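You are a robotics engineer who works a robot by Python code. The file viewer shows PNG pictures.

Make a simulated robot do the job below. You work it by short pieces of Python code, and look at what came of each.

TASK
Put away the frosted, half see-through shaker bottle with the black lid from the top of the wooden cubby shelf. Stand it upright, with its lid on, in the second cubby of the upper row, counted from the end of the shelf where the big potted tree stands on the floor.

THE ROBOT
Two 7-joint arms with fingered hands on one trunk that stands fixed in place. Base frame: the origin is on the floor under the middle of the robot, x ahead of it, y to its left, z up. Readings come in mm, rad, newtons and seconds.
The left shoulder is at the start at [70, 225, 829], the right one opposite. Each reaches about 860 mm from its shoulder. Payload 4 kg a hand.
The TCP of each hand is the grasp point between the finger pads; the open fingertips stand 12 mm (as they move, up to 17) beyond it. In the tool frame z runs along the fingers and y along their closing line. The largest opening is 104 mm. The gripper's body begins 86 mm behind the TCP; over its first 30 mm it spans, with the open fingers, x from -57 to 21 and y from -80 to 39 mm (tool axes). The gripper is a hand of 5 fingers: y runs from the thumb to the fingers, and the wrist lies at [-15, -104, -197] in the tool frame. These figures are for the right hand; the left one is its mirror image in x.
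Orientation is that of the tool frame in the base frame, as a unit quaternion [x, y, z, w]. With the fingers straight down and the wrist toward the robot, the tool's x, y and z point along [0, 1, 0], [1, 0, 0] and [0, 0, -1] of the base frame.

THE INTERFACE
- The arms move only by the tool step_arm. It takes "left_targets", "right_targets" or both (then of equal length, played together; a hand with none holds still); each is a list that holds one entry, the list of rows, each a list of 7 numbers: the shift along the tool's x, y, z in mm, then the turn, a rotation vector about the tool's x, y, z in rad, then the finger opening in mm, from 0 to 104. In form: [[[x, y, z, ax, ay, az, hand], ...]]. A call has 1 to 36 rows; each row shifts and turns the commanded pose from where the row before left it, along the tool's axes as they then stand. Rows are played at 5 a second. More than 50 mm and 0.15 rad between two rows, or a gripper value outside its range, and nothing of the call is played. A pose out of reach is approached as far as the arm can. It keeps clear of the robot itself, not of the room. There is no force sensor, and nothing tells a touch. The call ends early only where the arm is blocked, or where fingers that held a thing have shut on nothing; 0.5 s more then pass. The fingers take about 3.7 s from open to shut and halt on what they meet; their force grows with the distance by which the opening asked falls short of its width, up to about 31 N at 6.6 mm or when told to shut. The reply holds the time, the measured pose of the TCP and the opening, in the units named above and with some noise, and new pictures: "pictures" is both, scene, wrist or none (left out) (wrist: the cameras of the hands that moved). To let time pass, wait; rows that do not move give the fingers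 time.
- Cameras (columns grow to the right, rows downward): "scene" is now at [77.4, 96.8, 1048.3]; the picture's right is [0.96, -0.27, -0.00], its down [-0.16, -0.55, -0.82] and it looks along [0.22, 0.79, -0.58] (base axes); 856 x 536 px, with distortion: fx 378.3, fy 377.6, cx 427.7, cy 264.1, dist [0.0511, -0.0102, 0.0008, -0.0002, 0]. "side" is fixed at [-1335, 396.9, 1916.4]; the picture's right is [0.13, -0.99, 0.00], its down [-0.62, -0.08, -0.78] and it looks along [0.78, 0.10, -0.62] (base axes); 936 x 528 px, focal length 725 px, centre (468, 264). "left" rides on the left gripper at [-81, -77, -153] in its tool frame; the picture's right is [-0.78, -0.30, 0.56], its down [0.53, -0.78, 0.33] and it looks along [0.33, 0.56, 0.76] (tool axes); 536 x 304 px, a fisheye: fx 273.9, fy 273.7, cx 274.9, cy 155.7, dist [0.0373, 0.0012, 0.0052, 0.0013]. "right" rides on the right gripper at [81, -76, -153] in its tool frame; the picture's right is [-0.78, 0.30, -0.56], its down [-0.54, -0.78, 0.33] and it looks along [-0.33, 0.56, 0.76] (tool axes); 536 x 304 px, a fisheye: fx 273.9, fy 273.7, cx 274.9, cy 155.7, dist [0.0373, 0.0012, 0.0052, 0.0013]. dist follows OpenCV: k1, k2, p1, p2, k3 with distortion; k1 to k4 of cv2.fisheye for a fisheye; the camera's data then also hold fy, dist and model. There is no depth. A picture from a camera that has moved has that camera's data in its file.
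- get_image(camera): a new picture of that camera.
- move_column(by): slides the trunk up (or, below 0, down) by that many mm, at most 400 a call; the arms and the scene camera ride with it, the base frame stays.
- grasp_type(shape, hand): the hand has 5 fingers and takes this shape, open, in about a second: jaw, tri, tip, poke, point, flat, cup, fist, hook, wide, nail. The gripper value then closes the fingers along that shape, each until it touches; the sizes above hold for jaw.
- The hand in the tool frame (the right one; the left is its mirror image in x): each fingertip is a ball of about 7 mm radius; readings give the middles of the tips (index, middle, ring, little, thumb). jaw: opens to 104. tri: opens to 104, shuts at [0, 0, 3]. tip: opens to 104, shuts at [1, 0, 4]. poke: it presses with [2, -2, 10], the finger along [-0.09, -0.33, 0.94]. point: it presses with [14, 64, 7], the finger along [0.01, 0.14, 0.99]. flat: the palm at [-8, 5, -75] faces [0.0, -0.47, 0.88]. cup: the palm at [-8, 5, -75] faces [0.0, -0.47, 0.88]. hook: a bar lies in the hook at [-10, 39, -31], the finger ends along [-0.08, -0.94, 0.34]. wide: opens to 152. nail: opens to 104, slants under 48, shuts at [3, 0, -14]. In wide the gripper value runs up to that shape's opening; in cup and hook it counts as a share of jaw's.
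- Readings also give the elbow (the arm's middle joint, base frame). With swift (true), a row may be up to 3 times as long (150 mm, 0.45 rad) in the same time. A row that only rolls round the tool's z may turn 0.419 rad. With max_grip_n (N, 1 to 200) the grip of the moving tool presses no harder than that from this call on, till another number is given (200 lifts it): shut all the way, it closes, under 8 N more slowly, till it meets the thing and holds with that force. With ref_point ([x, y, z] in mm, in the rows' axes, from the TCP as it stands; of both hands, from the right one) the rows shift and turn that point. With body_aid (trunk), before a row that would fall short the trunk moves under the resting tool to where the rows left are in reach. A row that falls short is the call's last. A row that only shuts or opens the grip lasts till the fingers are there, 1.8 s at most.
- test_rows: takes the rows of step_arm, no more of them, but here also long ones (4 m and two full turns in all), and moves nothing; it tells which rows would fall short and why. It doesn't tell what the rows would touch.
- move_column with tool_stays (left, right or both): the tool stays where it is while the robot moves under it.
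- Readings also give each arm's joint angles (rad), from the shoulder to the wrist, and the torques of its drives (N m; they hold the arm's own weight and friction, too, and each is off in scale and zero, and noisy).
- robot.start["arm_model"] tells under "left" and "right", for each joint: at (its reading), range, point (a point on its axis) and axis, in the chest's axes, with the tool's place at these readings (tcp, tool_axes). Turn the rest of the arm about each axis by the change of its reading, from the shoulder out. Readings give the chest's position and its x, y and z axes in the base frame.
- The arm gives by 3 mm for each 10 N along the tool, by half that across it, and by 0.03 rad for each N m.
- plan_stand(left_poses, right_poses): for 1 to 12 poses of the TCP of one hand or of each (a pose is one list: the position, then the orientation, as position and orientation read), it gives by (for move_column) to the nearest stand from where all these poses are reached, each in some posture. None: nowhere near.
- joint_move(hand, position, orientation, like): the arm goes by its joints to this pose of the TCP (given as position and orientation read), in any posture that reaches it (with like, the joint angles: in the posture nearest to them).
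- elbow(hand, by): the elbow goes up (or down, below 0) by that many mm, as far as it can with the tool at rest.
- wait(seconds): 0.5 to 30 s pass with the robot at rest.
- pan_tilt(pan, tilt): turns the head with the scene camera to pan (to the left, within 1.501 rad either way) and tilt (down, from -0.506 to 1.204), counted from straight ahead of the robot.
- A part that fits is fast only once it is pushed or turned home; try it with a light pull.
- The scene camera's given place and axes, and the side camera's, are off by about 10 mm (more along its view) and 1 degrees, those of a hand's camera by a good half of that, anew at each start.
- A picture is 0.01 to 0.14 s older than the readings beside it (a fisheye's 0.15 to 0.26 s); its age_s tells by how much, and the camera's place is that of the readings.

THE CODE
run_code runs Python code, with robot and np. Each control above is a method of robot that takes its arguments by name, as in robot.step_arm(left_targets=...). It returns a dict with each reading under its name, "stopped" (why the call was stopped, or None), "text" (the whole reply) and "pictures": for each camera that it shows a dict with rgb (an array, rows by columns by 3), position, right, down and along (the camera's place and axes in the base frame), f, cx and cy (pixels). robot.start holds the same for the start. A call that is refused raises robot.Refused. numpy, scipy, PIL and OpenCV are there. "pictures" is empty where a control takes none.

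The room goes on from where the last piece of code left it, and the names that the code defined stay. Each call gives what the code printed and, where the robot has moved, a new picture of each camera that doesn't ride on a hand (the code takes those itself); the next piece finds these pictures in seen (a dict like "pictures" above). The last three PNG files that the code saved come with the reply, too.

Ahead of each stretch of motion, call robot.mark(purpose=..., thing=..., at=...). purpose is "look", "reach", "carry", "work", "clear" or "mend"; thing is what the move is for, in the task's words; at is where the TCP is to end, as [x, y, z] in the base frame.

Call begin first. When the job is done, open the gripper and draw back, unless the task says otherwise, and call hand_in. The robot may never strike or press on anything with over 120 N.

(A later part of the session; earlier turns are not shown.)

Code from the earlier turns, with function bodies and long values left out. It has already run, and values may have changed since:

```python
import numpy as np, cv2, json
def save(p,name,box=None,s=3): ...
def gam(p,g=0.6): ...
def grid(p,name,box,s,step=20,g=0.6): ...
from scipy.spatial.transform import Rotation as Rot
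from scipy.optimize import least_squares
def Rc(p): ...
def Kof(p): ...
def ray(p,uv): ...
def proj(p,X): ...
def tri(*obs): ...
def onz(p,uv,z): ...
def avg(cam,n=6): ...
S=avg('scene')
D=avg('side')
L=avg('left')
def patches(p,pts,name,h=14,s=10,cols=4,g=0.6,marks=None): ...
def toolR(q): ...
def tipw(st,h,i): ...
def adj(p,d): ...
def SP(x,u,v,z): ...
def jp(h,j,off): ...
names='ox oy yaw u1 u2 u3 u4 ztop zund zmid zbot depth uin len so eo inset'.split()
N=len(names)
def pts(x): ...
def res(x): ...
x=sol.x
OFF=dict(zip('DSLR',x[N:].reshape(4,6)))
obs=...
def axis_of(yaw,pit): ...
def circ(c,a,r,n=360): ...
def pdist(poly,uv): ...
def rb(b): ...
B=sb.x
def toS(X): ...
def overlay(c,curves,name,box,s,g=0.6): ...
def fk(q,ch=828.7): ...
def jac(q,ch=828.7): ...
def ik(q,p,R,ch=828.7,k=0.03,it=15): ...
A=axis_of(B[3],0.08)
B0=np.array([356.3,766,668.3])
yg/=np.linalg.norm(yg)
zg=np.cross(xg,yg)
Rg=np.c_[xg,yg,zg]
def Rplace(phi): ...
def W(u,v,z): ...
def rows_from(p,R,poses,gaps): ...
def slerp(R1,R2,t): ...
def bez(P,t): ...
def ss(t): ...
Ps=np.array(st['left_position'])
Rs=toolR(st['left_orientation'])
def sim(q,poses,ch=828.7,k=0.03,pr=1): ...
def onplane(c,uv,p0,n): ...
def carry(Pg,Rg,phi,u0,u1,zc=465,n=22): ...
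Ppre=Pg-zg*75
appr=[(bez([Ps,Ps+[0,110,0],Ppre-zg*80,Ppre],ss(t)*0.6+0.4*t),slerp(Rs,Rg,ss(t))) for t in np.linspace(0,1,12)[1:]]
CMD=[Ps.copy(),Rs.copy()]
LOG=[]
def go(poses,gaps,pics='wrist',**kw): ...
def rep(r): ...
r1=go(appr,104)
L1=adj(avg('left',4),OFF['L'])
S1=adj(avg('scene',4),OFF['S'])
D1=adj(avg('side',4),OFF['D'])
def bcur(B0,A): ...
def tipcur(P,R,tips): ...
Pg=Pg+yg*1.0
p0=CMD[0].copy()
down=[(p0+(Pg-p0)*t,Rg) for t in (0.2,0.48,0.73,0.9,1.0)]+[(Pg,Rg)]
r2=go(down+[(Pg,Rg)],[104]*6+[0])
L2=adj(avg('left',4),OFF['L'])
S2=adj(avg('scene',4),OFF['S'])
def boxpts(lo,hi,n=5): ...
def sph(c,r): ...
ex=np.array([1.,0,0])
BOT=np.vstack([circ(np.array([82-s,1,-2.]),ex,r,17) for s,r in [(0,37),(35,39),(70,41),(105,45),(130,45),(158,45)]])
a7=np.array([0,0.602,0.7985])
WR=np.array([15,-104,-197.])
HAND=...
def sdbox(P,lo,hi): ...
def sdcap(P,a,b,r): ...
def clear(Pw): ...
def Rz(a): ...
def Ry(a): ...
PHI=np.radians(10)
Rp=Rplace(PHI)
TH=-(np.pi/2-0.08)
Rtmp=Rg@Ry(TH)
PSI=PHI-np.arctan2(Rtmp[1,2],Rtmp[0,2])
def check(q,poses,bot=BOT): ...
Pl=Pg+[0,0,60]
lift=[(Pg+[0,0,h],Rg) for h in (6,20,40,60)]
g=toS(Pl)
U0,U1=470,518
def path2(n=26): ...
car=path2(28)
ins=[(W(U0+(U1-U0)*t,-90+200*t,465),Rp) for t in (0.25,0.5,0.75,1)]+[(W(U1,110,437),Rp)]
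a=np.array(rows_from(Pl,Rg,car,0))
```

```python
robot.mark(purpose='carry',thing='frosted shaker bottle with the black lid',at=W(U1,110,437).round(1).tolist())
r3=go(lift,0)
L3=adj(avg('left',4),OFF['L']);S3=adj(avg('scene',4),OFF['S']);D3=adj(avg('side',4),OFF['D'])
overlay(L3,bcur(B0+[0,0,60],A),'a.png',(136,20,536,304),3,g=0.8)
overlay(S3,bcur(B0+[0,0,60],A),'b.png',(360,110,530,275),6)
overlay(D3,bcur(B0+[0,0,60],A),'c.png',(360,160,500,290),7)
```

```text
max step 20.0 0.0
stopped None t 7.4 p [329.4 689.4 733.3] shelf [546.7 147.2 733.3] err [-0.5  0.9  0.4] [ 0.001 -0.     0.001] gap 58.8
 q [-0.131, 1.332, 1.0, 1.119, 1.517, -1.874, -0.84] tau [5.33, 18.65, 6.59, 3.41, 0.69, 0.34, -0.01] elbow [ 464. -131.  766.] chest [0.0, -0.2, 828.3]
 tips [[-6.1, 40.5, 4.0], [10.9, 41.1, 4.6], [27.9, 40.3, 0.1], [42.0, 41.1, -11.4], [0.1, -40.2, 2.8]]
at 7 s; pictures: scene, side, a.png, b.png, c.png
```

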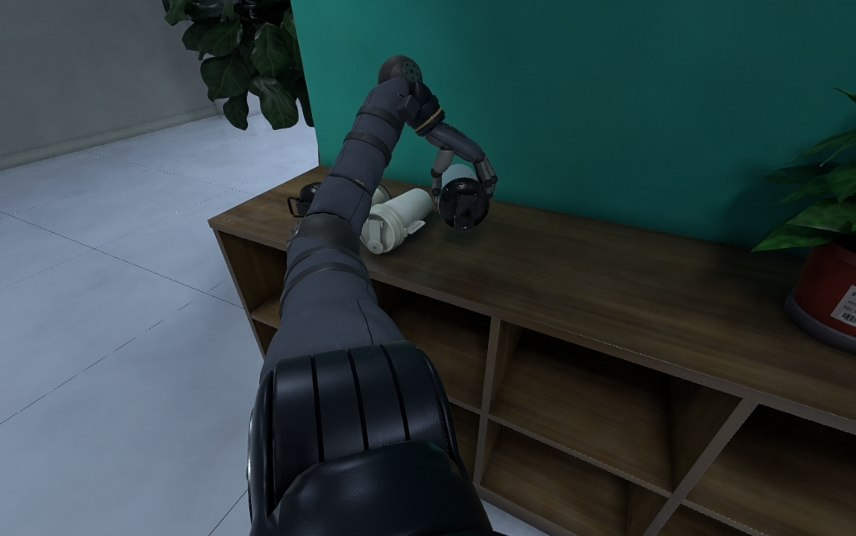

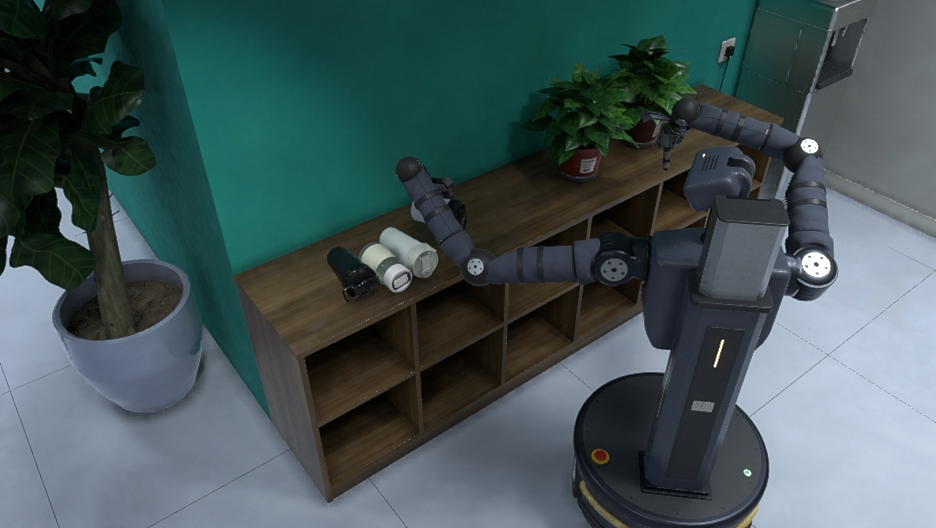

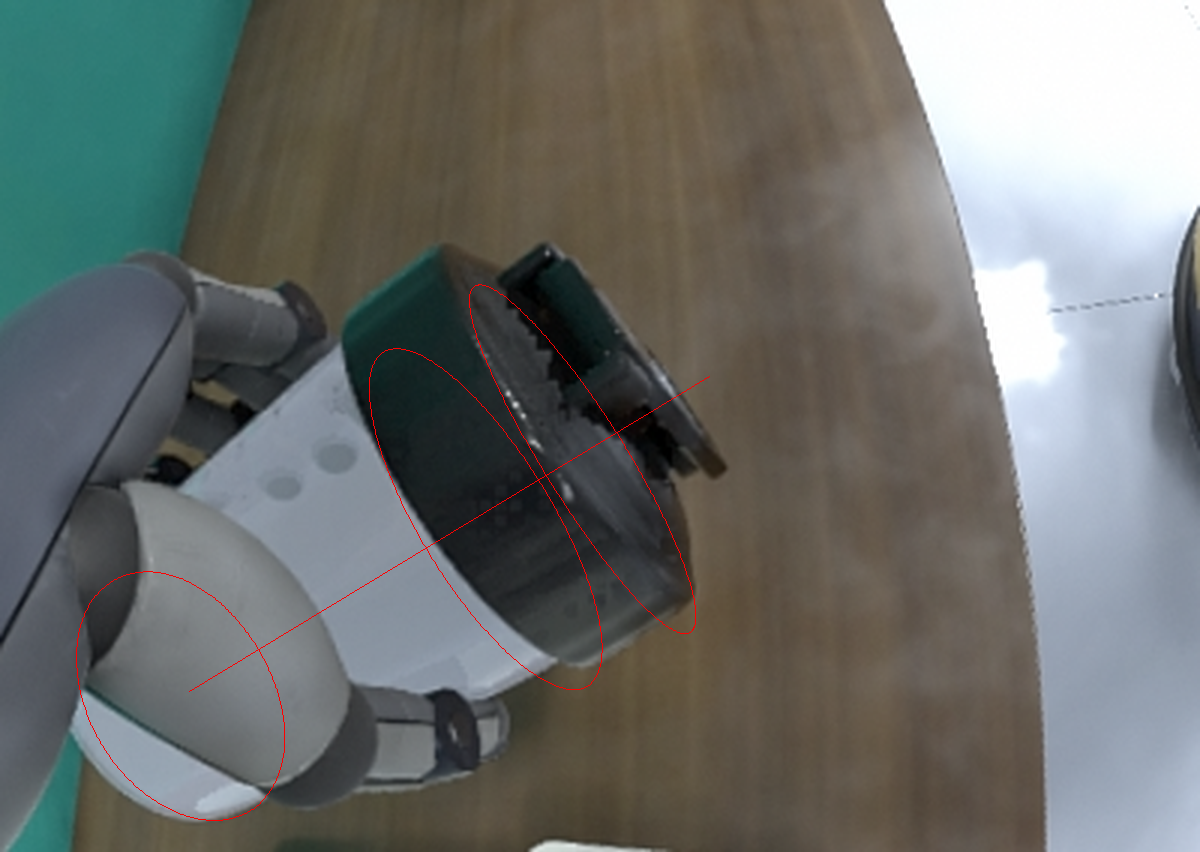

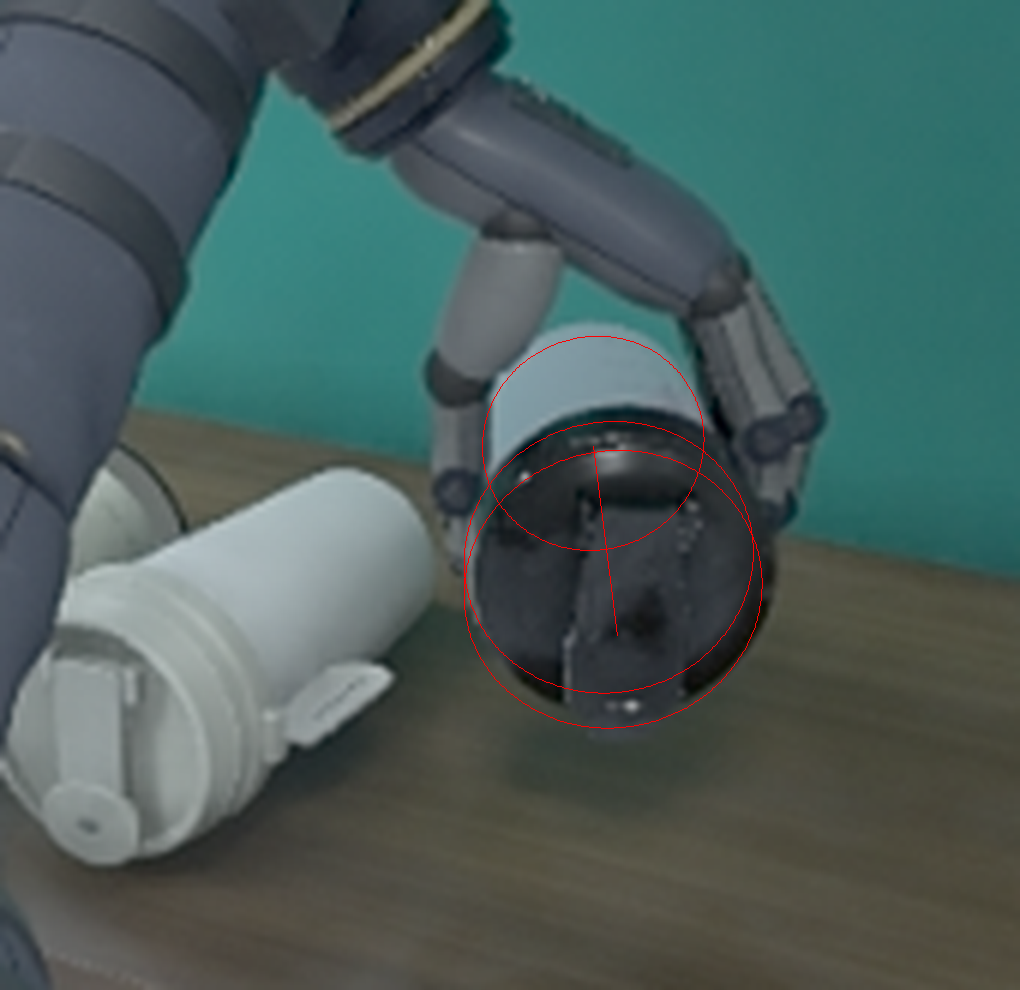

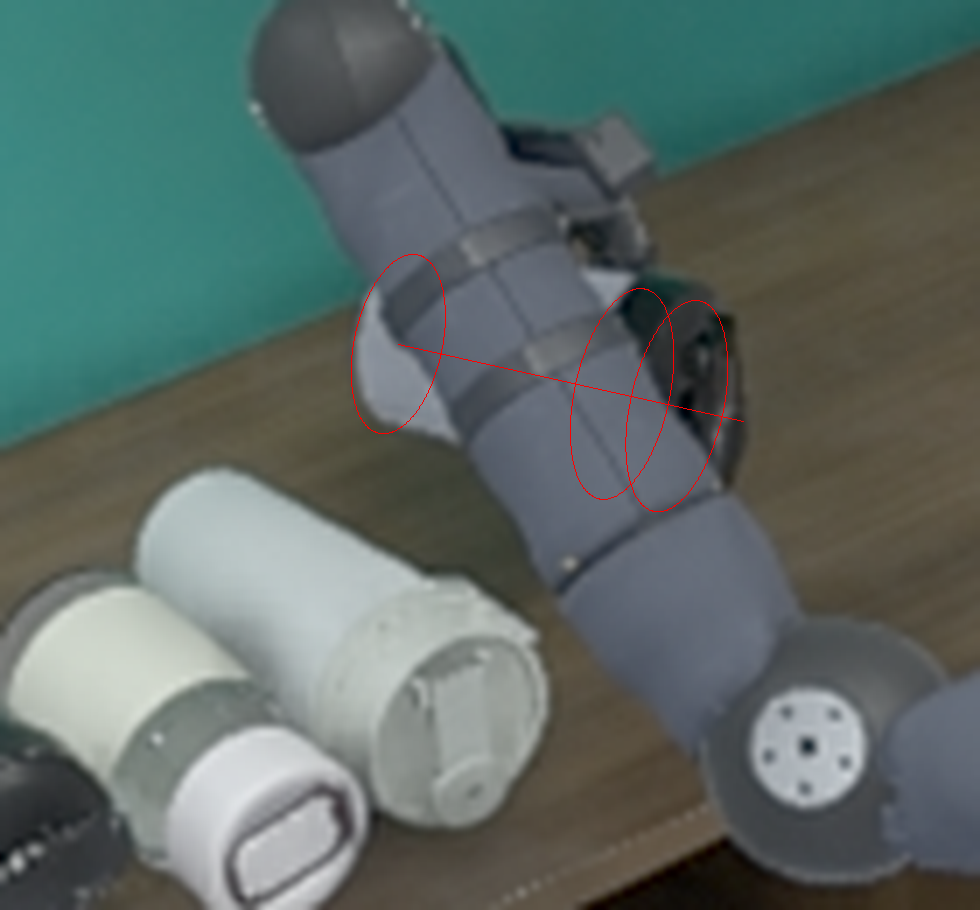

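```python
def path2(n=27):
    out=[]
    for t in np.linspace(0,1,n+1)[1:]:
        tp=0.5*t+0.5*ss(t)
        p=bez([Pl,W(g[0]+5,g[1]-15,820),W(560,0,815),W(500,-140,815),W(U0-15,-125,620),W(U0,-88,472)],tp)
        e=lambda t:(lambda t:0.55*t+0.45*ss(t))(np.clip(t,0,1))
        out.append((p,Rz(PSI*e(t/0.86))@Rg@Ry(TH*e((t-0.13)/0.85))))
    return out
car=path2(27)
check(np.array(r3['left_joint angles']),car[5:18])
t=robot.test_rows(left_targets=[rows_from(CMD[0],CMD[1],car+ins,0)])['text'];print(t)
if t.startswith('every row is in reach'):
    r4=go(car,0)
    L4=adj(avg('left',4),OFF['L']);S4=adj(avg('scene',4),OFF['S']);D4=adj(avg('side',4),OFF['D'])
    Bc=CMD[0]+CMD[1]@[82,1,-6];Ac=np.array([0,0,1.])
    overlay(L4,bcur(Bc,Ac),'a.png',(0,0,536,304),2.5,g=0.8)
    c=proj(S4,CMD[0])[0].astype(int);print(c);overlay(S4,bcur(Bc,Ac),'b.png',(c[0]-70,c[1]-70,c[0]+70,c[1]+70),7)
    c=proj(D4,CMD[0])[0].astype(int);print(c);overlay(D4,bcur(Bc,Ac),'c.png',(c[0]-60,c[1]-60,c[0]+60,c[1]+60),8)
```

```text
0 [-0.15  1.24  1.26  1.43  1.35 -1.98 -0.26] 0.0 [550. 104. 785.] el [ 461. -145.  739.] ('white', 46) ('white', 56) ('white', 99)
1 [-0.18  1.21  1.34  1.5   1.35 -2.01 -0.12] 0.001 [549.  89. 791.] el [ 459. -151.  731.] ('white', 44) ('white', 57) ('white', 103)
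2 [-0.27  1.17  1.44  1.57  1.38 -2.01  0.02] 0.009 [547.  71. 795.] el [ 452. -163.  722.] ('white', 42) ('white', 58) ('white', 110)
3 [-0.36  1.12  1.55  1.66  1.41 -2.01  0.16] 0.007 [544.  52. 797.] el [ 444. -179.  712.] ('white', 37) ('white', 64) ('white', 119)
4 [-0.42  1.06  1.65  1.74  1.44 -2.01  0.3 ] 0.002 [541.  31. 796.] el [ 438. -197.  698.] ('white', 36) ('white', 66) ('white', 132)
5 [-0.46  0.98  1.73  1.83  1.46 -2.    0.42] 0.0 [536.  10. 793.] el [ 435. -217.  681.] ('white', 35) ('white', 62) ('white', 147)
6 [-0.49  0.89  1.8   1.92  1.48 -1.99  0.53] 0.0 [530. -11. 787.] el [ 434. -240.  662.] ('white', 32) ('white', 51) ('white', 164)
7 [-0.51  0.79  1.87  2.    1.5  -1.96  0.62] 0.0 [524. -31. 778.] el [ 437. -267.  641.] ('white', 35) ('white', 39) ('white', 184)
8 [-0.53  0.67  1.93  2.08  1.52 -1.91  0.69] 0.0 [517. -50. 765.] el [ 444. -300.  619.] ('white', 44) ('white', 33) ('white', 206)
9 [-0.53  0.54  1.96  2.14  1.53 -1.84  0.72] 0.0 [509. -66. 750.] el [ 457. -337.  597.] ('white', 58) ('white', 34) ('white', 226)
10 [-0.53  0.39  1.99  2.2   1.53 -1.75  0.73] 0.0 [502. -80. 731.] el [ 479. -373.  575.] ('top', 68) ('white', 43) ('white', 240)
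11 [-0.5   0.25  1.99  2.23  1.52 -1.66  0.71] 0.0 [495. -91. 709.] el [ 509. -406.  556.] ('top', 72) ('top', 48) ('white', 248)
12 [-0.45  0.11  1.99  2.25  1.51 -1.57  0.67] 0.0 [ 488. -100.  685.] el [ 546. -431.  539.] ('top', 70) ('top', 50) ('white', 255)
every row is in reach
left fingertips at the last pose, as now bent (base frame): [[279.0, 724.0, 443.0], [279.0, 724.0, 426.0], [276.0, 723.0, 409.0], [264.0, 722.0, 395.0], [293.0, 644.0, 437.0]]
max step 27.8 0.134
stopped None t 13.4 p [108.6 578.2 472.4] shelf [468.7 -87.4 472.4] err [-0.5  1.3  0.4] [0.    0.007 0.002] gap 58.7
 q [0.298, -0.03, 2.388, 1.709, 1.386, -1.569, -0.105] tau [0.51, 5.27, -0.56, 6.58, 1.37, -0.15, -0.07] elbow [ 748. -301.  508.] chest [-0.1, -0.4, 828.7]
 tips [[-6.1, 40.5, 4.0], [10.9, 41.1, 4.6], [27.9, 40.3, 0.1], [43.0, 41.2, -13.1], [0.1, -40.2, 2.8]]
[368 368]
[470 338]
at 13 s; pictures: scene, side, a.png, b.png, c.png
```

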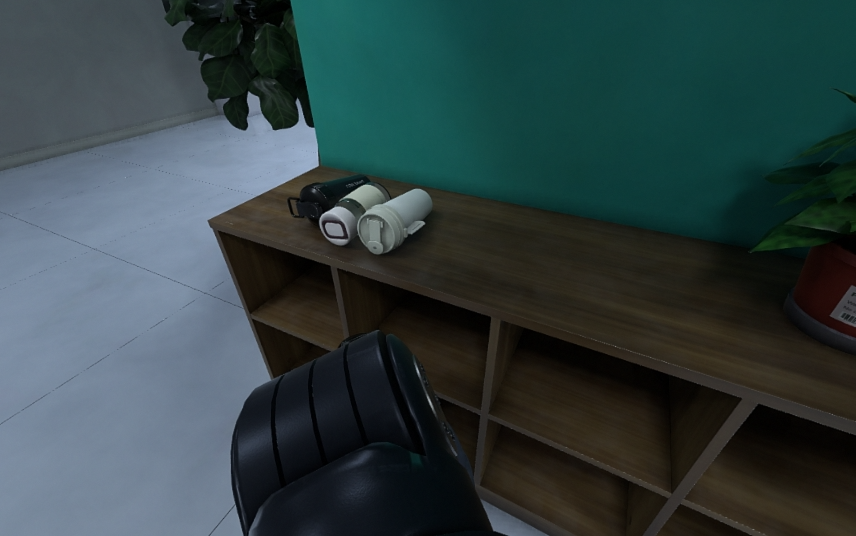

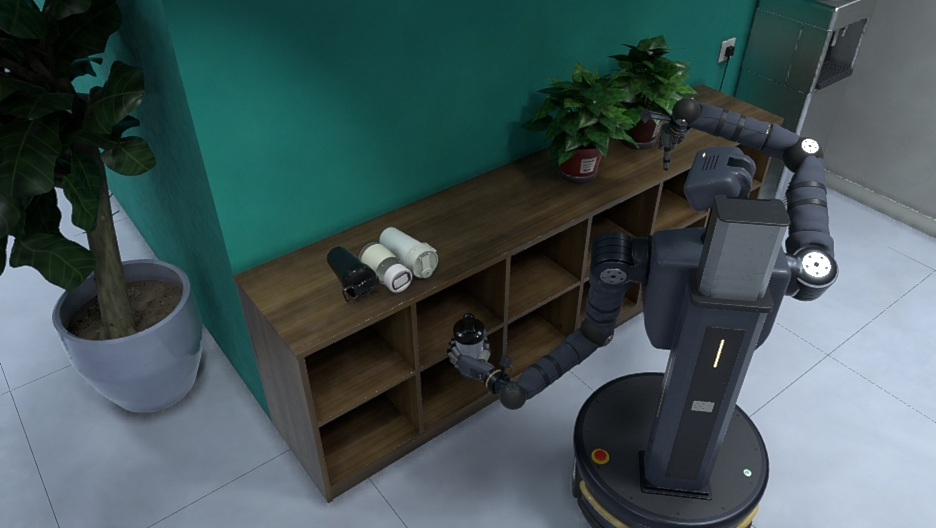

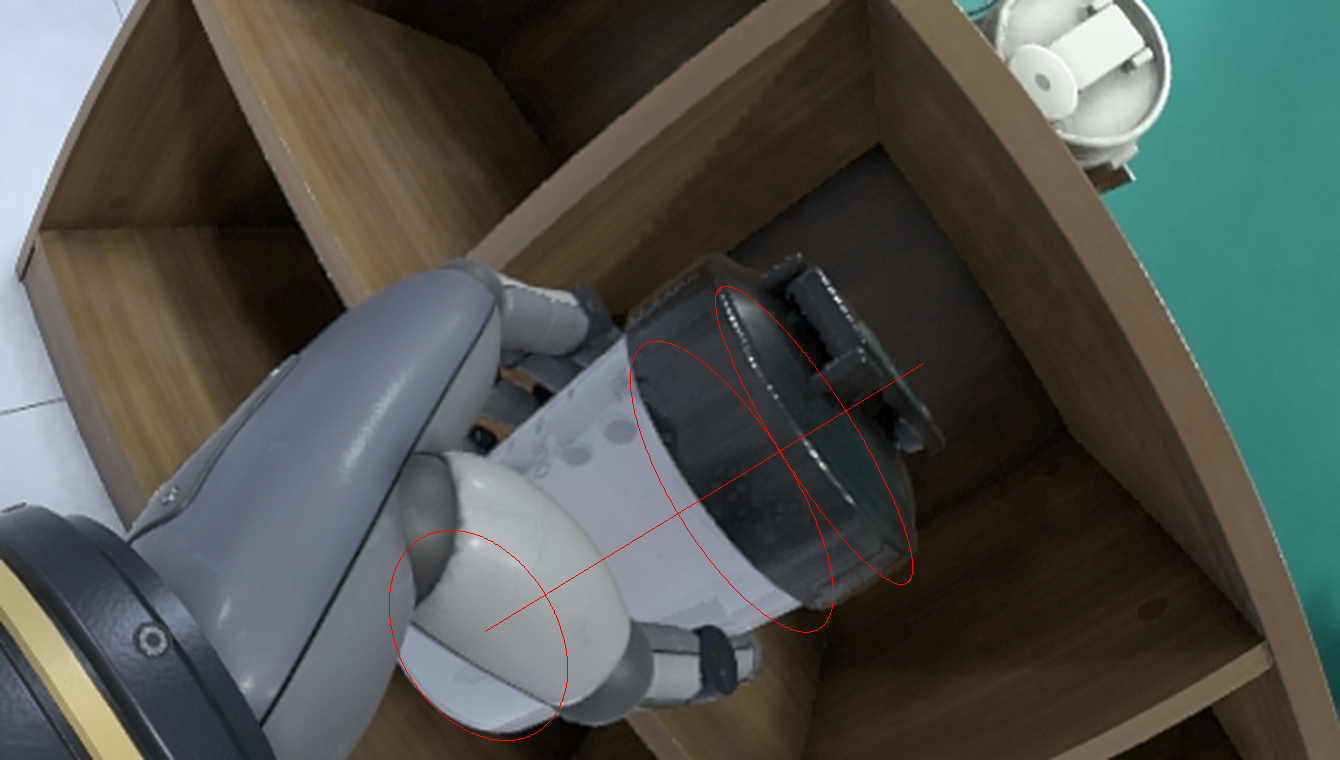

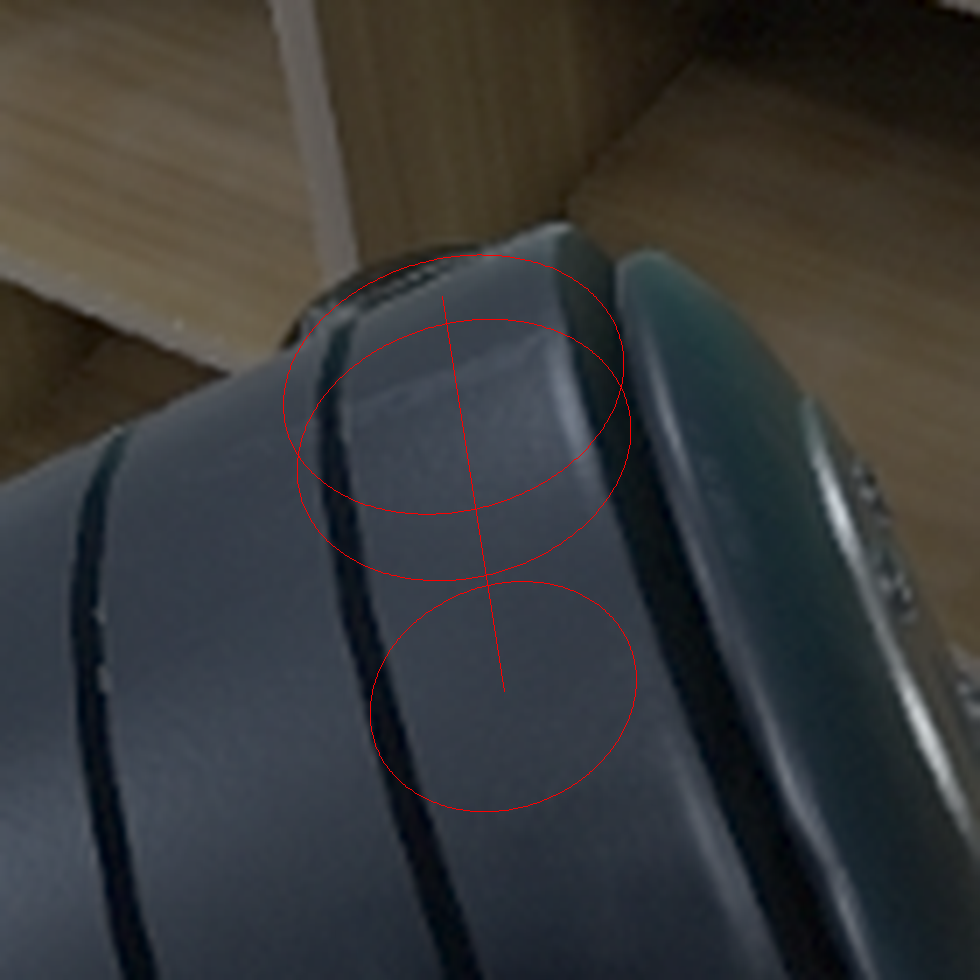

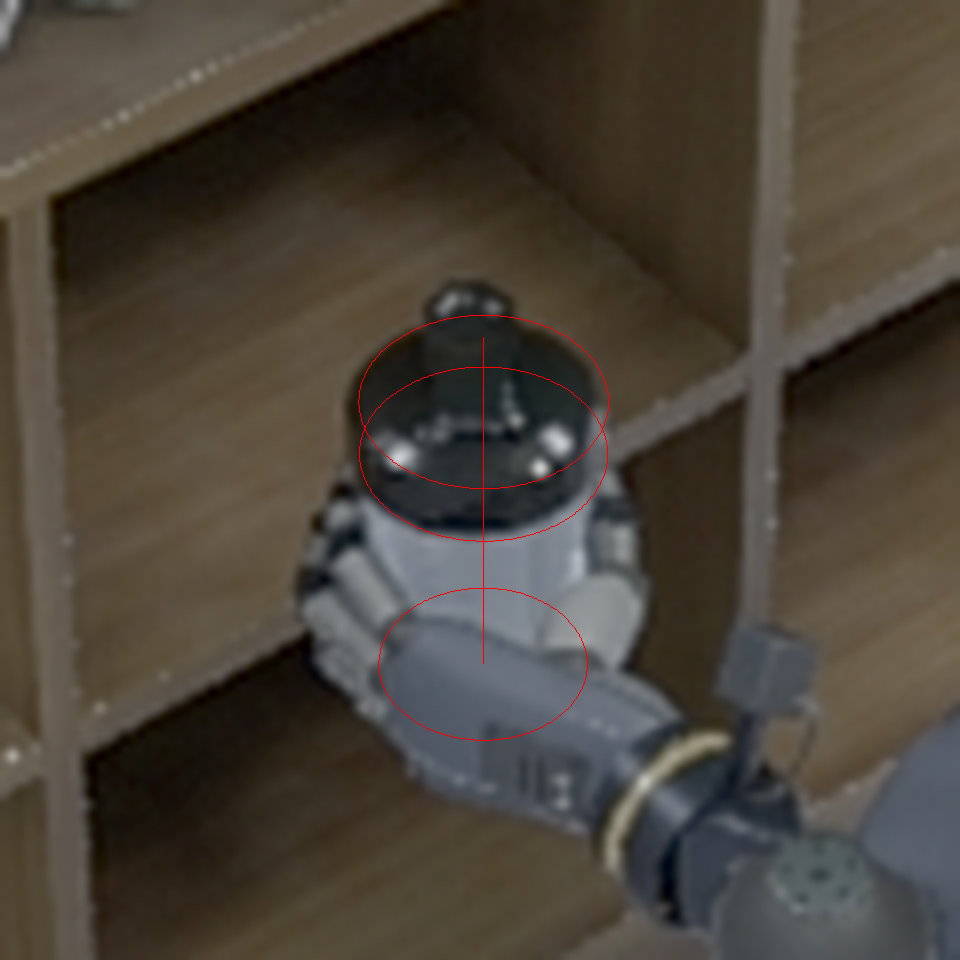

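```python
def line(a,b): return np.linspace(W(*a),W(*b),60)
sc=[line((u,0,65),(u,0,610)) for u in (19,334,352.5,666.5,685)]+[line((0,0,z),(1000,0,z)) for z in (338.5,354.5,610,631.6)]+[line((u,0,z),(u,370,z)) for u in (19,352.5,666.5) for z in (354.5,610)]
overlay(L4,sc,'a.png',(0,0,536,304),2.6,g=0.7)
grid(L4,'b.png',(150,90,390,304),5.5,step=10,g=0.7)
grid(L1,'c.png',(230,140,410,304),7,step=10,g=0.7)
```

```text
at 13 s; pictures: a.png, b.png, c.png
```

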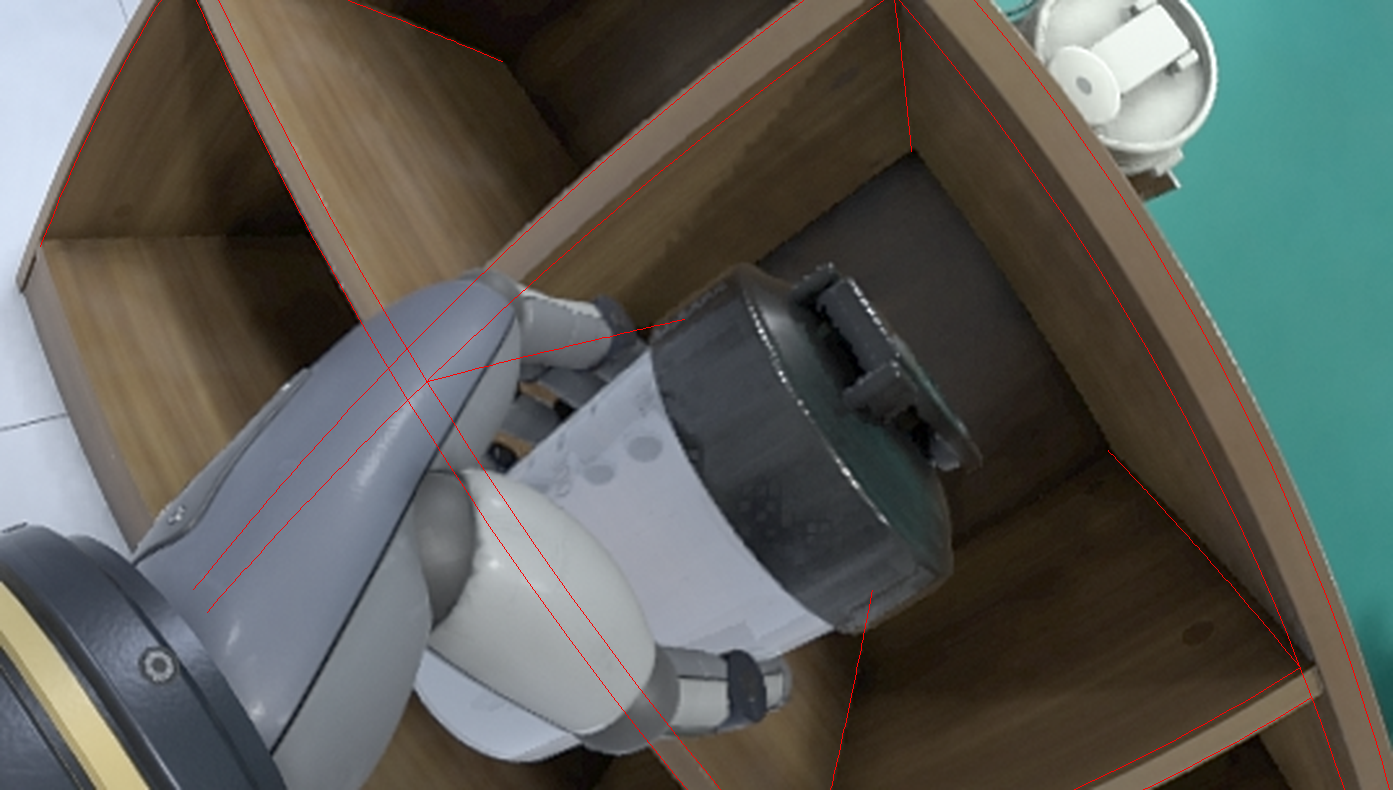

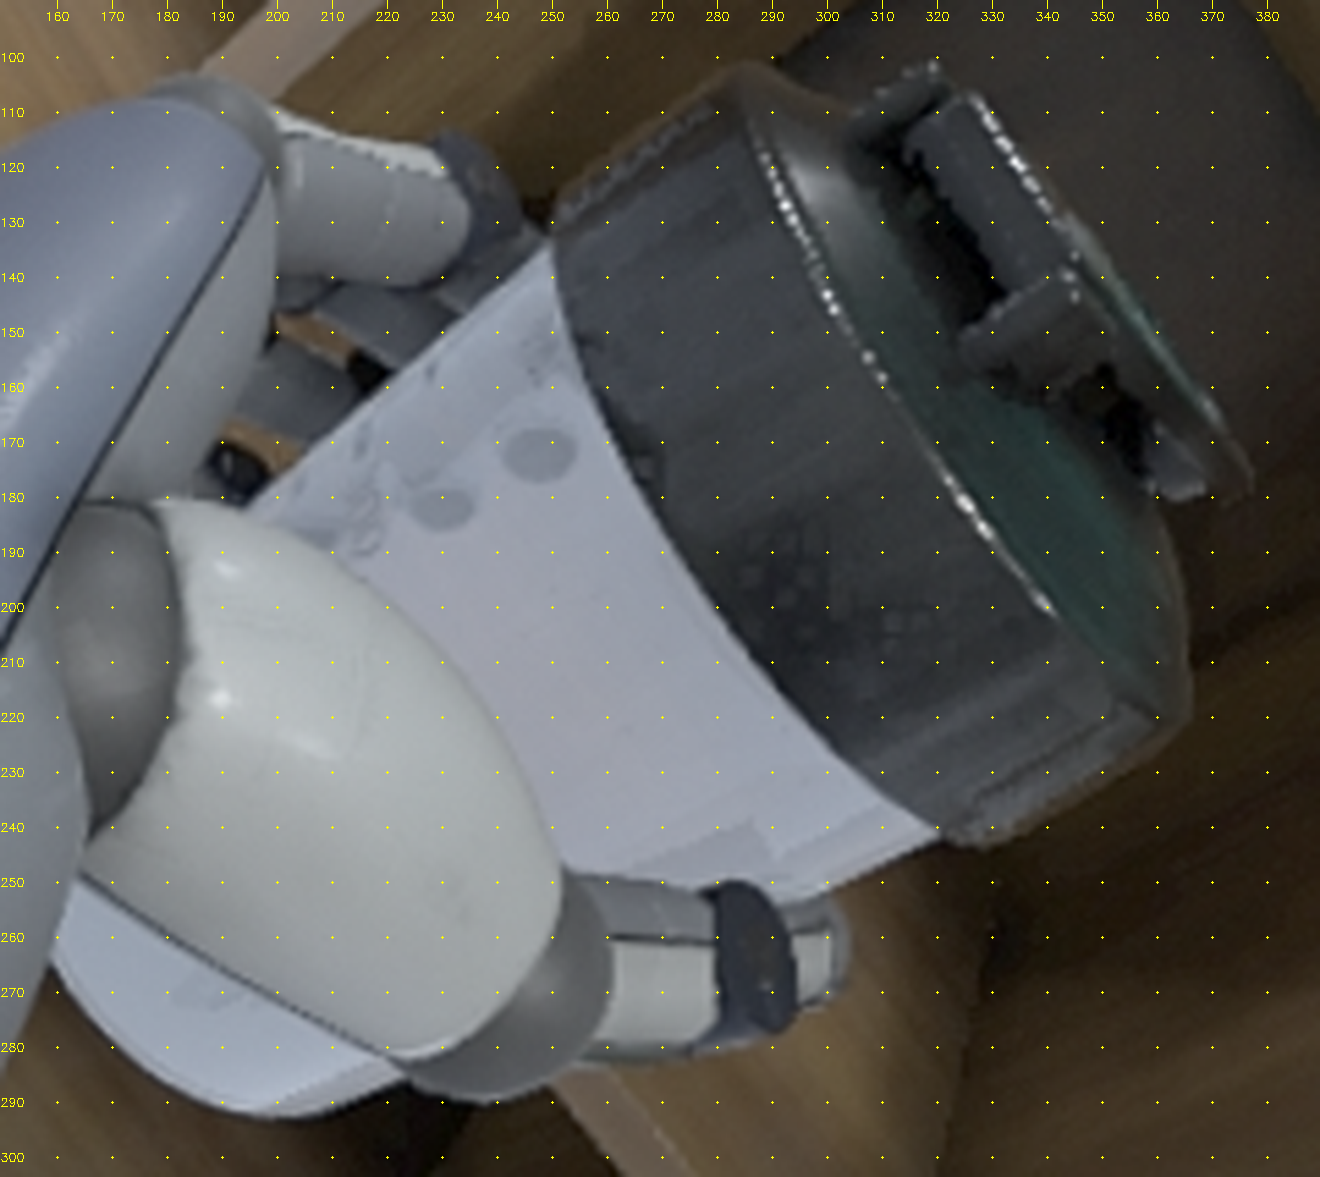

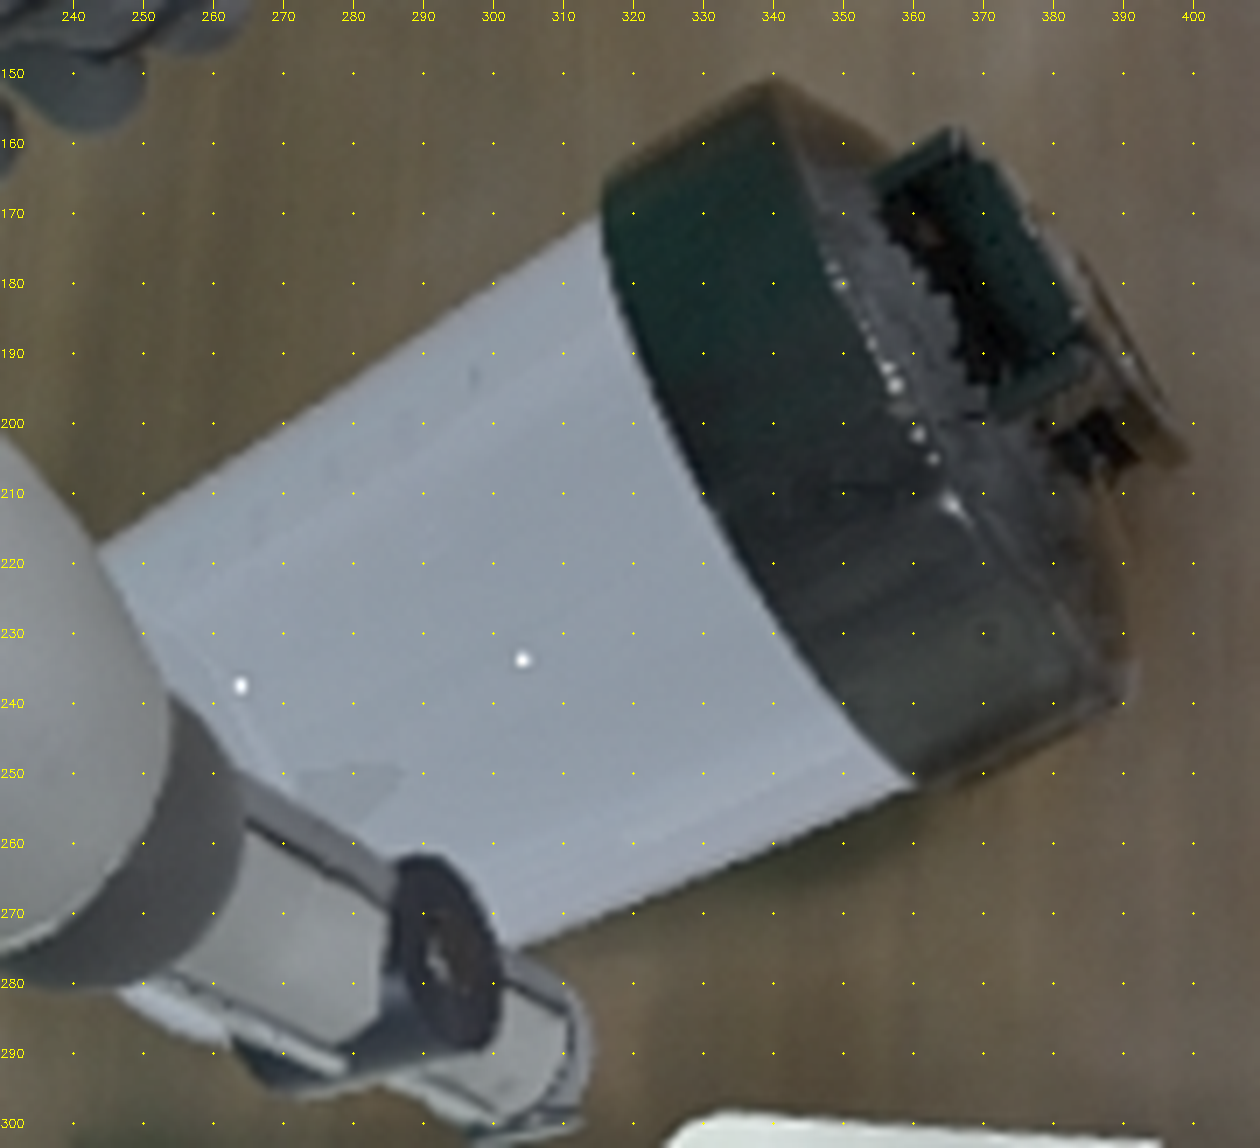

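```python
def unadj(p,d):
    q=dict(p);R=Rc(p)@Rot.from_rotvec(d[3:]).as_matrix().T
    q['right'],q['down'],q['along']=R.T;q['position']=np.array(p['position'])-R@d[:3];return q
L1r,L4r,L3r=[unadj(p,OFF['L']) for p in (L1,L4,L3)];D4r=unadj(D4,OFF['D']);S3r=unadj(S3,OFF['S']);D3r=unadj(D3,OFF['D'])
P4=np.array(r4['left_position']);R4=toolR(r4['left_orientation']);P3=np.array(r3['left_position']);R3=toolR(r3['left_orientation'])
f=lambda l,box,s:[(box[0]+a/s-.5,box[1]+b/s-.5) for a,b in l]
def cone(c,uv,b,a,r0,r1,l1):
    o,d=ray(c,uv);ls=np.linspace(-10,l1+30,150)
    C=b+np.outer(ls,a);dd=np.linalg.norm(np.cross(C-o,d),axis=1)-(r0+(r1-r0)*ls/l1)
    i=dd.argmin();return dd[i]*c['f']/np.linalg.norm(C[i]-o)
M=N+24
def res2(y,pr=False):
    xx=y[:M];out=list(res(xx));O=dict(zip('DSLR',xx[N:].reshape(4,6)))
    r0,rb1,l1,rl,l2,r2_=y[M:M+6];ly=y[M+6:M+11];h=y[M+11:M+16];tm,bk,ov=y[M+16:M+19]
    Sx,Dx,Lx,L1x,L4x,D4x,S3x,D3x=adj(S,O['S']),adj(D,O['D']),adj(L,O['L']),adj(L1r,O['L']),adj(L4r,O['L']),adj(D4r,O['D']),adj(S3r,O['S']),adj(D3r,O['D'])
    ox,oy,yaw,u1,u2,u3,u4,zt,zu,zm,zb,dp,ui,ln,so,eo,ins_=xx[:N]
    o2=[]
    for X,uv in [((u2-9,0,zu),(504.3,255.5)),((u2+9,0,zu),(508.3,265.5)),((u1+9,bk,zu),(351.1,57.9)),((u2-9,bk,zu),(426.7,173.5)),((ui,0,zb),(14.7,92.3)),((0,0,0),(6,108)),((ui,bk,zm+tm/2),(194.3,23.5))]:
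        o2+=list((proj(L4x,SP(xx,*X))[0]-uv)/1.2)
    ln_=lambda c,a,b:proj(c,np.linspace(SP(xx,*a),SP(xx,*b),60))
    for c,a,b,uvs in [(L4x,(0,ins_,zm+tm/2),(700,ins_,zm+tm/2),[(261.5,284),(277,303),(106,30),(122,74)][:2]+[(122,74.5)]),(L4x,(0,ins_,zm-tm/2),(700,ins_,zm-tm/2),[(250,287),(262,303),(138,123),(76.5,0.5)]),
        (L4x,(u1-9,0,300),(u1-9,0,610),[(186,102.5),(198,91),(302,0)]),(L4x,(u1+9,0,300),(u1+9,0,610),[(198.5,109),(219.5,91),(333,0)]),
        (Sx,(0,ins_,zm+tm/2),(1200,ins_,zm+tm/2),[(662,489.3),(671.5,493.5),(683.5,498.3),(488.5,413.6),(480,410)]),(Sx,(0,ins_,zm-tm/2),(1200,ins_,zm-tm/2),[(668,498.3),(680,503.5),(479.5,415),(487.7,418.5)])]:
        pl=ln_(c,a,b);o2+=[pdist(pl,np.array(uv)) for uv in uvs]
    o3=[]
    def add(c,b,a,k,uvs):
        l,r=[(0,r0),(l1,rl),(l2,r2_)][k];pl=proj(c,circ(b+a*l,a,r,120));o3.extend(pdist(pl,np.array(uv)) for uv in uvs)
    b=ly[:3];a=axis_of(*ly[3:])
    for k in range(3):
        for c,(c_,uvs) in zip((Sx,Dx,Lx),obs[k]): add(c,b,a,k,uvs)
    add(L1x,b,a,0,[(246.5,281),(253,285.5),(261,288.7)]);add(L1x,b,a,1,[(315.5,172),(318,184),(323,196),(330,210),(340,226),(350,240),(360,251.5)]);add(L1x,b,a,2,[(344,165),(349.7,180),(357.3,194.5),(365.3,211.5),(381,231)])
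    o3+=[cone(L1x,uv,b,a,r0,rb1,l1) for uv in [(244,217.3),(270,200.5),(290,187),(313,171),(306,274.3),(330,264.7),(358,252.7)]]+[cone(L1x,uv,b+a*l1,a,rl,r2_,l2-l1) for uv in [(322,161),(335,153),(370,249.5),(385,243)]]
    at=np.array([-1,h[3],h[4]]);at/=np.linalg.norm(at)
    b=P4+R4@h[:3];a=R4@at
    add(L4x,b,a,0,[(159,265),(168,277),(178,286),(190,291.7),(200,293)]);add(L4x,b,a,1,[(250,136),(253.3,150),(260,165.5),(270,184),(280,199.5),(290,213),(305,230),(319,240.5)]);add(L4x,b,a,2,[(286,111),(292.3,127),(300,143.5),(310,158.3),(325,181),(339.5,200),(353,214.5)])
    o3+=[cone(L4x,uv,b,a,r0,rb1,l1) for uv in [(196,180.3),(210,167),(230,150),(247,135.3),(317,243),(300,250.7),(212,290),(222,285.7)]]+[cone(L4x,uv,b+a*l1,a,rl,r2_,l2-l1) for uv in [(258,119.5),(278,105),(340,238.7),(358,227)]]
    add(D4x,b,a,1,f([(375,505),(410,525),(470,535),(530,527),(575,505)],(410,278),8))
    o3+=[cone(D4x,uv,b+a*l1,a,rl,r2_,l2-l1) for uv in f([(346,420),(607,420)],(410,278),8)]
    b=P3+R3@h[:3];a=R3@at
    add(S3x,b,a,0,f([(530,345),(560,329),(595,323),(640,333),(675,362)],(360,110),6));add(S3x,b,a,1,f([(500,462),(550,422),(620,404),(680,417),(720,447)],(360,110),6));add(S3x,b,a,2,f([(600,440),(524,477),(480,620),(520,677),(720,680),(775,570)],(360,110),6))
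    add(D3x,b,a,0,f([(368,295),(356,340),(357,385),(372,417)],(360,160),7))
    if pr: print(np.round(o2,1),np.round(o3,1))
    return np.r_[out,o2,np.array(o3)/1.0,ov]
y0=np.r_[x,36,42,105,45,131,45,B[:5],80,3,-5,0,0,16,370,0]
s2=least_squares(res2,y0,x_scale='jac',max_nfev=30);y=s2.x;res2(y,True)
sd=np.sqrt(np.diag(np.linalg.inv(s2.jac.T@s2.jac)))
print(dict(zip(names,y[:N].round(3))));print(y[N:M].reshape(4,6));print('shape',y[M:M+6],'lying',y[M+6:M+11],'hand',y[M+11:M+16],sd[M+11:M+16],'tm,bk',y[M+16:])
print('floor',y[9]+y[M+16]/2,sd[9])
```

```text
[-0.9 -0.2 -0.6  0.9 -0.5 -0.  -0.  -0.7  0.6  0.4 -0.4 -0.2 -0.5  0.4 -0.2 -0.3  0.7 -0.1  0.6  0.  -0.6  1.   1.  -0.8 -0.8 -0.1  0.1  0.2  0.2 -0.2  0.1
  0.2  0.2  0.   0.1  0.1] [ 0.4  0.5  0.3  0.4  0.1 -0.2 -0.3  0.4  0.   0.2  0.4  0.2  0.2 -0.1 -0.3 -0.1  0.3  0.3  0.4 -0.1  0.1  0.1 -0.  -0.1 -0.3 -0.5  0.  -0.7 -0.8 -0.7 -0.7
 -0.7 -0.1 -0.1 -0.1  0.6 -0.4  0.   0.4 -0.5  0.4 -0.2  0.1 -0.5 -0.6 -0.4  0.4 -0.  -0.2 -0.3 -0.6 -0.5 -0.3 -0.7 -0.7 -0.2  0.   0.5  0.2 -0.  -0.6 -0.6
  0.5 -0.9  0.2  0.3  2.  -0.   0.2 -0.1 -0.   0.3  0.2  0.2  0.2 -0.2  0.5 -1.5  0.5 -0.2 -0.2  0.3  0.4  0.3  0.6  0.5 -0.1 -0.3 -0.3 -0.1  0.5  0.5 -1.
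 -0.5  0.6 -0.2  0.1  0.1 -0.1 -0.3  0.4  0.3  0.4 -0.5 -0.9  0.1 -0.2 -0.   0.7  0.7  0.8 -0.1 -0.2 -0.4 -0.2  0.1  0.3  0.6 -0.5 -0.3 -0.3 -0.3 -0.6 -0.2
 -0.1  0.  -0.4 -1.1 -0.2 -0.3 -0.5 -0.8  0.4  0.4  0.5  0.6  0.5  0.3]
{'ox': np.float64(-158.95), 'oy': np.float64(971.076), 'yaw': np.float64(-0.787), 'u1': np.float64(342.582), 'u2': np.float64(674.168), 'u3': np.float64(1005.779), 'u4': np.float64(1336.656), 'ztop': np.float64(632.646), 'zund': np.float64(611.723), 'zmid': np.float64(348.606), 'zbot': np.float64(71.595), 'depth': np.float64(382.711), 'uin': np.float64(18.968), 'len': np.float64(2019.242), 'so': np.float64(52.331), 'eo': np.float64(44.23), 'inset': np.float64(0.922)}
[[  4.542   4.261   2.741  -0.007   0.      0.001]
 [ -2.663   5.736   2.622  -0.001   0.029   0.034]
 [  2.231   0.148   0.371  -0.002   0.003   0.006]
 [ -0.819  -1.525 -14.901  -0.014   0.009   0.004]]
shape [ 36.965  41.008 105.274  44.552 128.063  43.173] lying [357.656 762.615 668.822  -1.924   0.08 ] hand [76.317 -0.563 -9.215  0.027  0.014] [1.392 0.983 1.185 0.007 0.01 ] tm,bk [ 17.055 372.184   0.   ]
floor 357.1337385893808 1.389875209332486
at 13 s; pictures: none, as the robot has not moved
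```

```python
SH=y[:N].copy();OFF=dict(zip('DSLR',y[N:M].reshape(4,6)))
hb=y[M+11:M+14];at=np.array([-1,*y[M+14:M+16]]);at/=np.linalg.norm(at)
B[5],B[6],B[7],B[8],B[9]=37,105.3,44.5,128,43.2
aw=R4@at
Rf=Rot.from_rotvec(np.cross(aw,[0,0,1.])).as_matrix()@CMD[1]
print(aw)
Pf=W(516,118,433)
p0=CMD[0].copy();R0=CMD[1].copy();s0=toS(p0)
ts=[0.06,0.16,0.28,0.41,0.54,0.67,0.79,0.9,1.0]
ent=[(bez([p0,W(485,-15,465),W(508,85,464),Pf+[0,0,28],Pf+[0,0,7]],t),slerp(R0,Rf,min(1,t*1.5))) for t in ts]
BOT2=np.vstack([circ(hb+at*s,at,r,17) for s,r in [(0,37),(35,39),(70,41),(105,45),(130,45),(158,45)]])
check(np.array(r4['left_joint angles']),ent+[(Pf,Rf)],BOT2)
t=robot.test_rows(left_targets=[rows_from(CMD[0],CMD[1],ent+[(Pf,Rf)],0)])['text'];print(t)
if t.startswith('every row is in reach'):
    robot.mark(purpose='carry',thing='frosted shaker bottle with the black lid',at=Pf.round(1).tolist())
    r5=go(ent,0)
def views(r,Bc=None,Ac=None):
    Lx=adj(avg('left',4),OFF['L']);Sx=adj(avg('scene',4),OFF['S']);Dx=adj(avg('side',4),OFF['D'])
    P=np.array(r['left_position']);R=toolR(r['left_orientation'])
    if Bc is None: Bc=P+R@hb;Ac=R@at
    print('base',toS(Bc),Ac)
    overlay(Lx,bcur(Bc,Ac),'a.png',(0,0,536,304),2.5,g=0.7)
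    c=proj(Sx,Bc+Ac*60)[0].astype(int);overlay(Sx,bcur(Bc,Ac),'b.png',(c[0]-70,c[1]-60,c[0]+70,c[1]+70),7,g=0.5)
    c=proj(Dx,Bc+Ac*60)[0].astype(int);overlay(Dx,bcur(Bc,Ac),'c.png',(c[0]-60,c[1]-50,c[0]+70,c[1]+70),8,g=0.5)
    return Lx,Sx,Dx
L5,S5,D5=views(r5)
```

```text
[0.017 0.028 0.999]
0 [ 0.28 -0.07  2.3   1.7   1.42 -1.47 -0.11] 0.0 [473. -70. 470.] el [ 751. -314.  508.] ('mid', 56) ('mid', 61) ('d2', 256)
1 [ 0.28 -0.08  2.2   1.68  1.42 -1.37 -0.13] 0.0 [480. -39. 468.] el [ 753. -314.  508.] ('mid', 37) ('mid', 55) ('mid', 226)
2 [ 0.29 -0.06  2.11  1.64  1.41 -1.27 -0.15] 0.0 [488.  -1. 466.] el [ 754. -306.  510.] ('mid', 34) ('d1', 47) ('mid', 190)
3 [ 0.31 -0.04  2.02  1.59  1.39 -1.18 -0.18] 0.0 [497.  37. 464.] el [ 752. -296.  511.] ('mid', 32) ('d1', 38) ('mid', 154)
4 [ 0.32 -0.01  1.95  1.53  1.39 -1.11 -0.21] 0.0 [504.  69. 462.] el [ 748. -287.  513.] ('mid', 29) ('d1', 45) ('mid', 123)
5 [ 0.32  0.01  1.89  1.46  1.41 -1.05 -0.25] 0.0 [510.  93. 458.] el [ 743. -279.  514.] ('mid', 26) ('mid', 42) ('mid', 99)
6 [ 0.31  0.03  1.85  1.42  1.43 -1.   -0.27] 0.0 [514. 108. 453.] el [ 738. -276.  514.] ('mid', 21) ('mid', 35) ('mid', 84)
7 [ 0.3   0.04  1.82  1.37  1.46 -0.97 -0.3 ] 0.0 [515. 116. 447.] el [ 732. -276.  513.] ('mid', 15) ('mid', 26) ('mid', 74)
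8 [ 0.28  0.05  1.8   1.34  1.5  -0.95 -0.33] 0.0 [516. 118. 440.] el [ 727. -278.  512.] ('mid', 8) ('mid', 19) ('mid', 69)
9 [ 0.27  0.05  1.79  1.31  1.53 -0.94 -0.36] 0.0 [516. 118. 433.] el [ 723. -281.  511.] ('mid', 1) ('mid', 12) ('mid', 66)
every row is in reach
left fingertips at the last pose, as now bent (base frame): [[285.0, 730.0, 440.0], [286.0, 730.0, 423.0], [282.0, 729.0, 406.0], [270.0, 728.0, 391.0], [299.0, 650.0, 432.0]]
max step 38.8 0.006
stopped None t 15.5 p [288.  690.1 438.7] shelf [514.5 118.3 438.7] err [-0.8  1.3 -1.3] [ 0.     0.001 -0.003] gap 58.7
 q [0.529, 0.148, 2.136, 1.344, 1.183, -1.227, -0.4] tau [6.27, 8.26, -2.48, 5.49, 1.22, -0.59, -0.1] elbow [ 751. -212.  542.] chest [-0.1, -0.3, 828.5]
 tips [[-5.5, 41.1, 4.4], [11.1, 39.9, 3.6], [27.9, 40.3, 0.1], [42.6, 40.1, -12.3], [-0.9, -40.1, 2.8]]
base [509.175 112.726 362.217] [-0.007  0.003  1.   ]
at 16 s; pictures: scene, side, a.png, b.png, c.png
```

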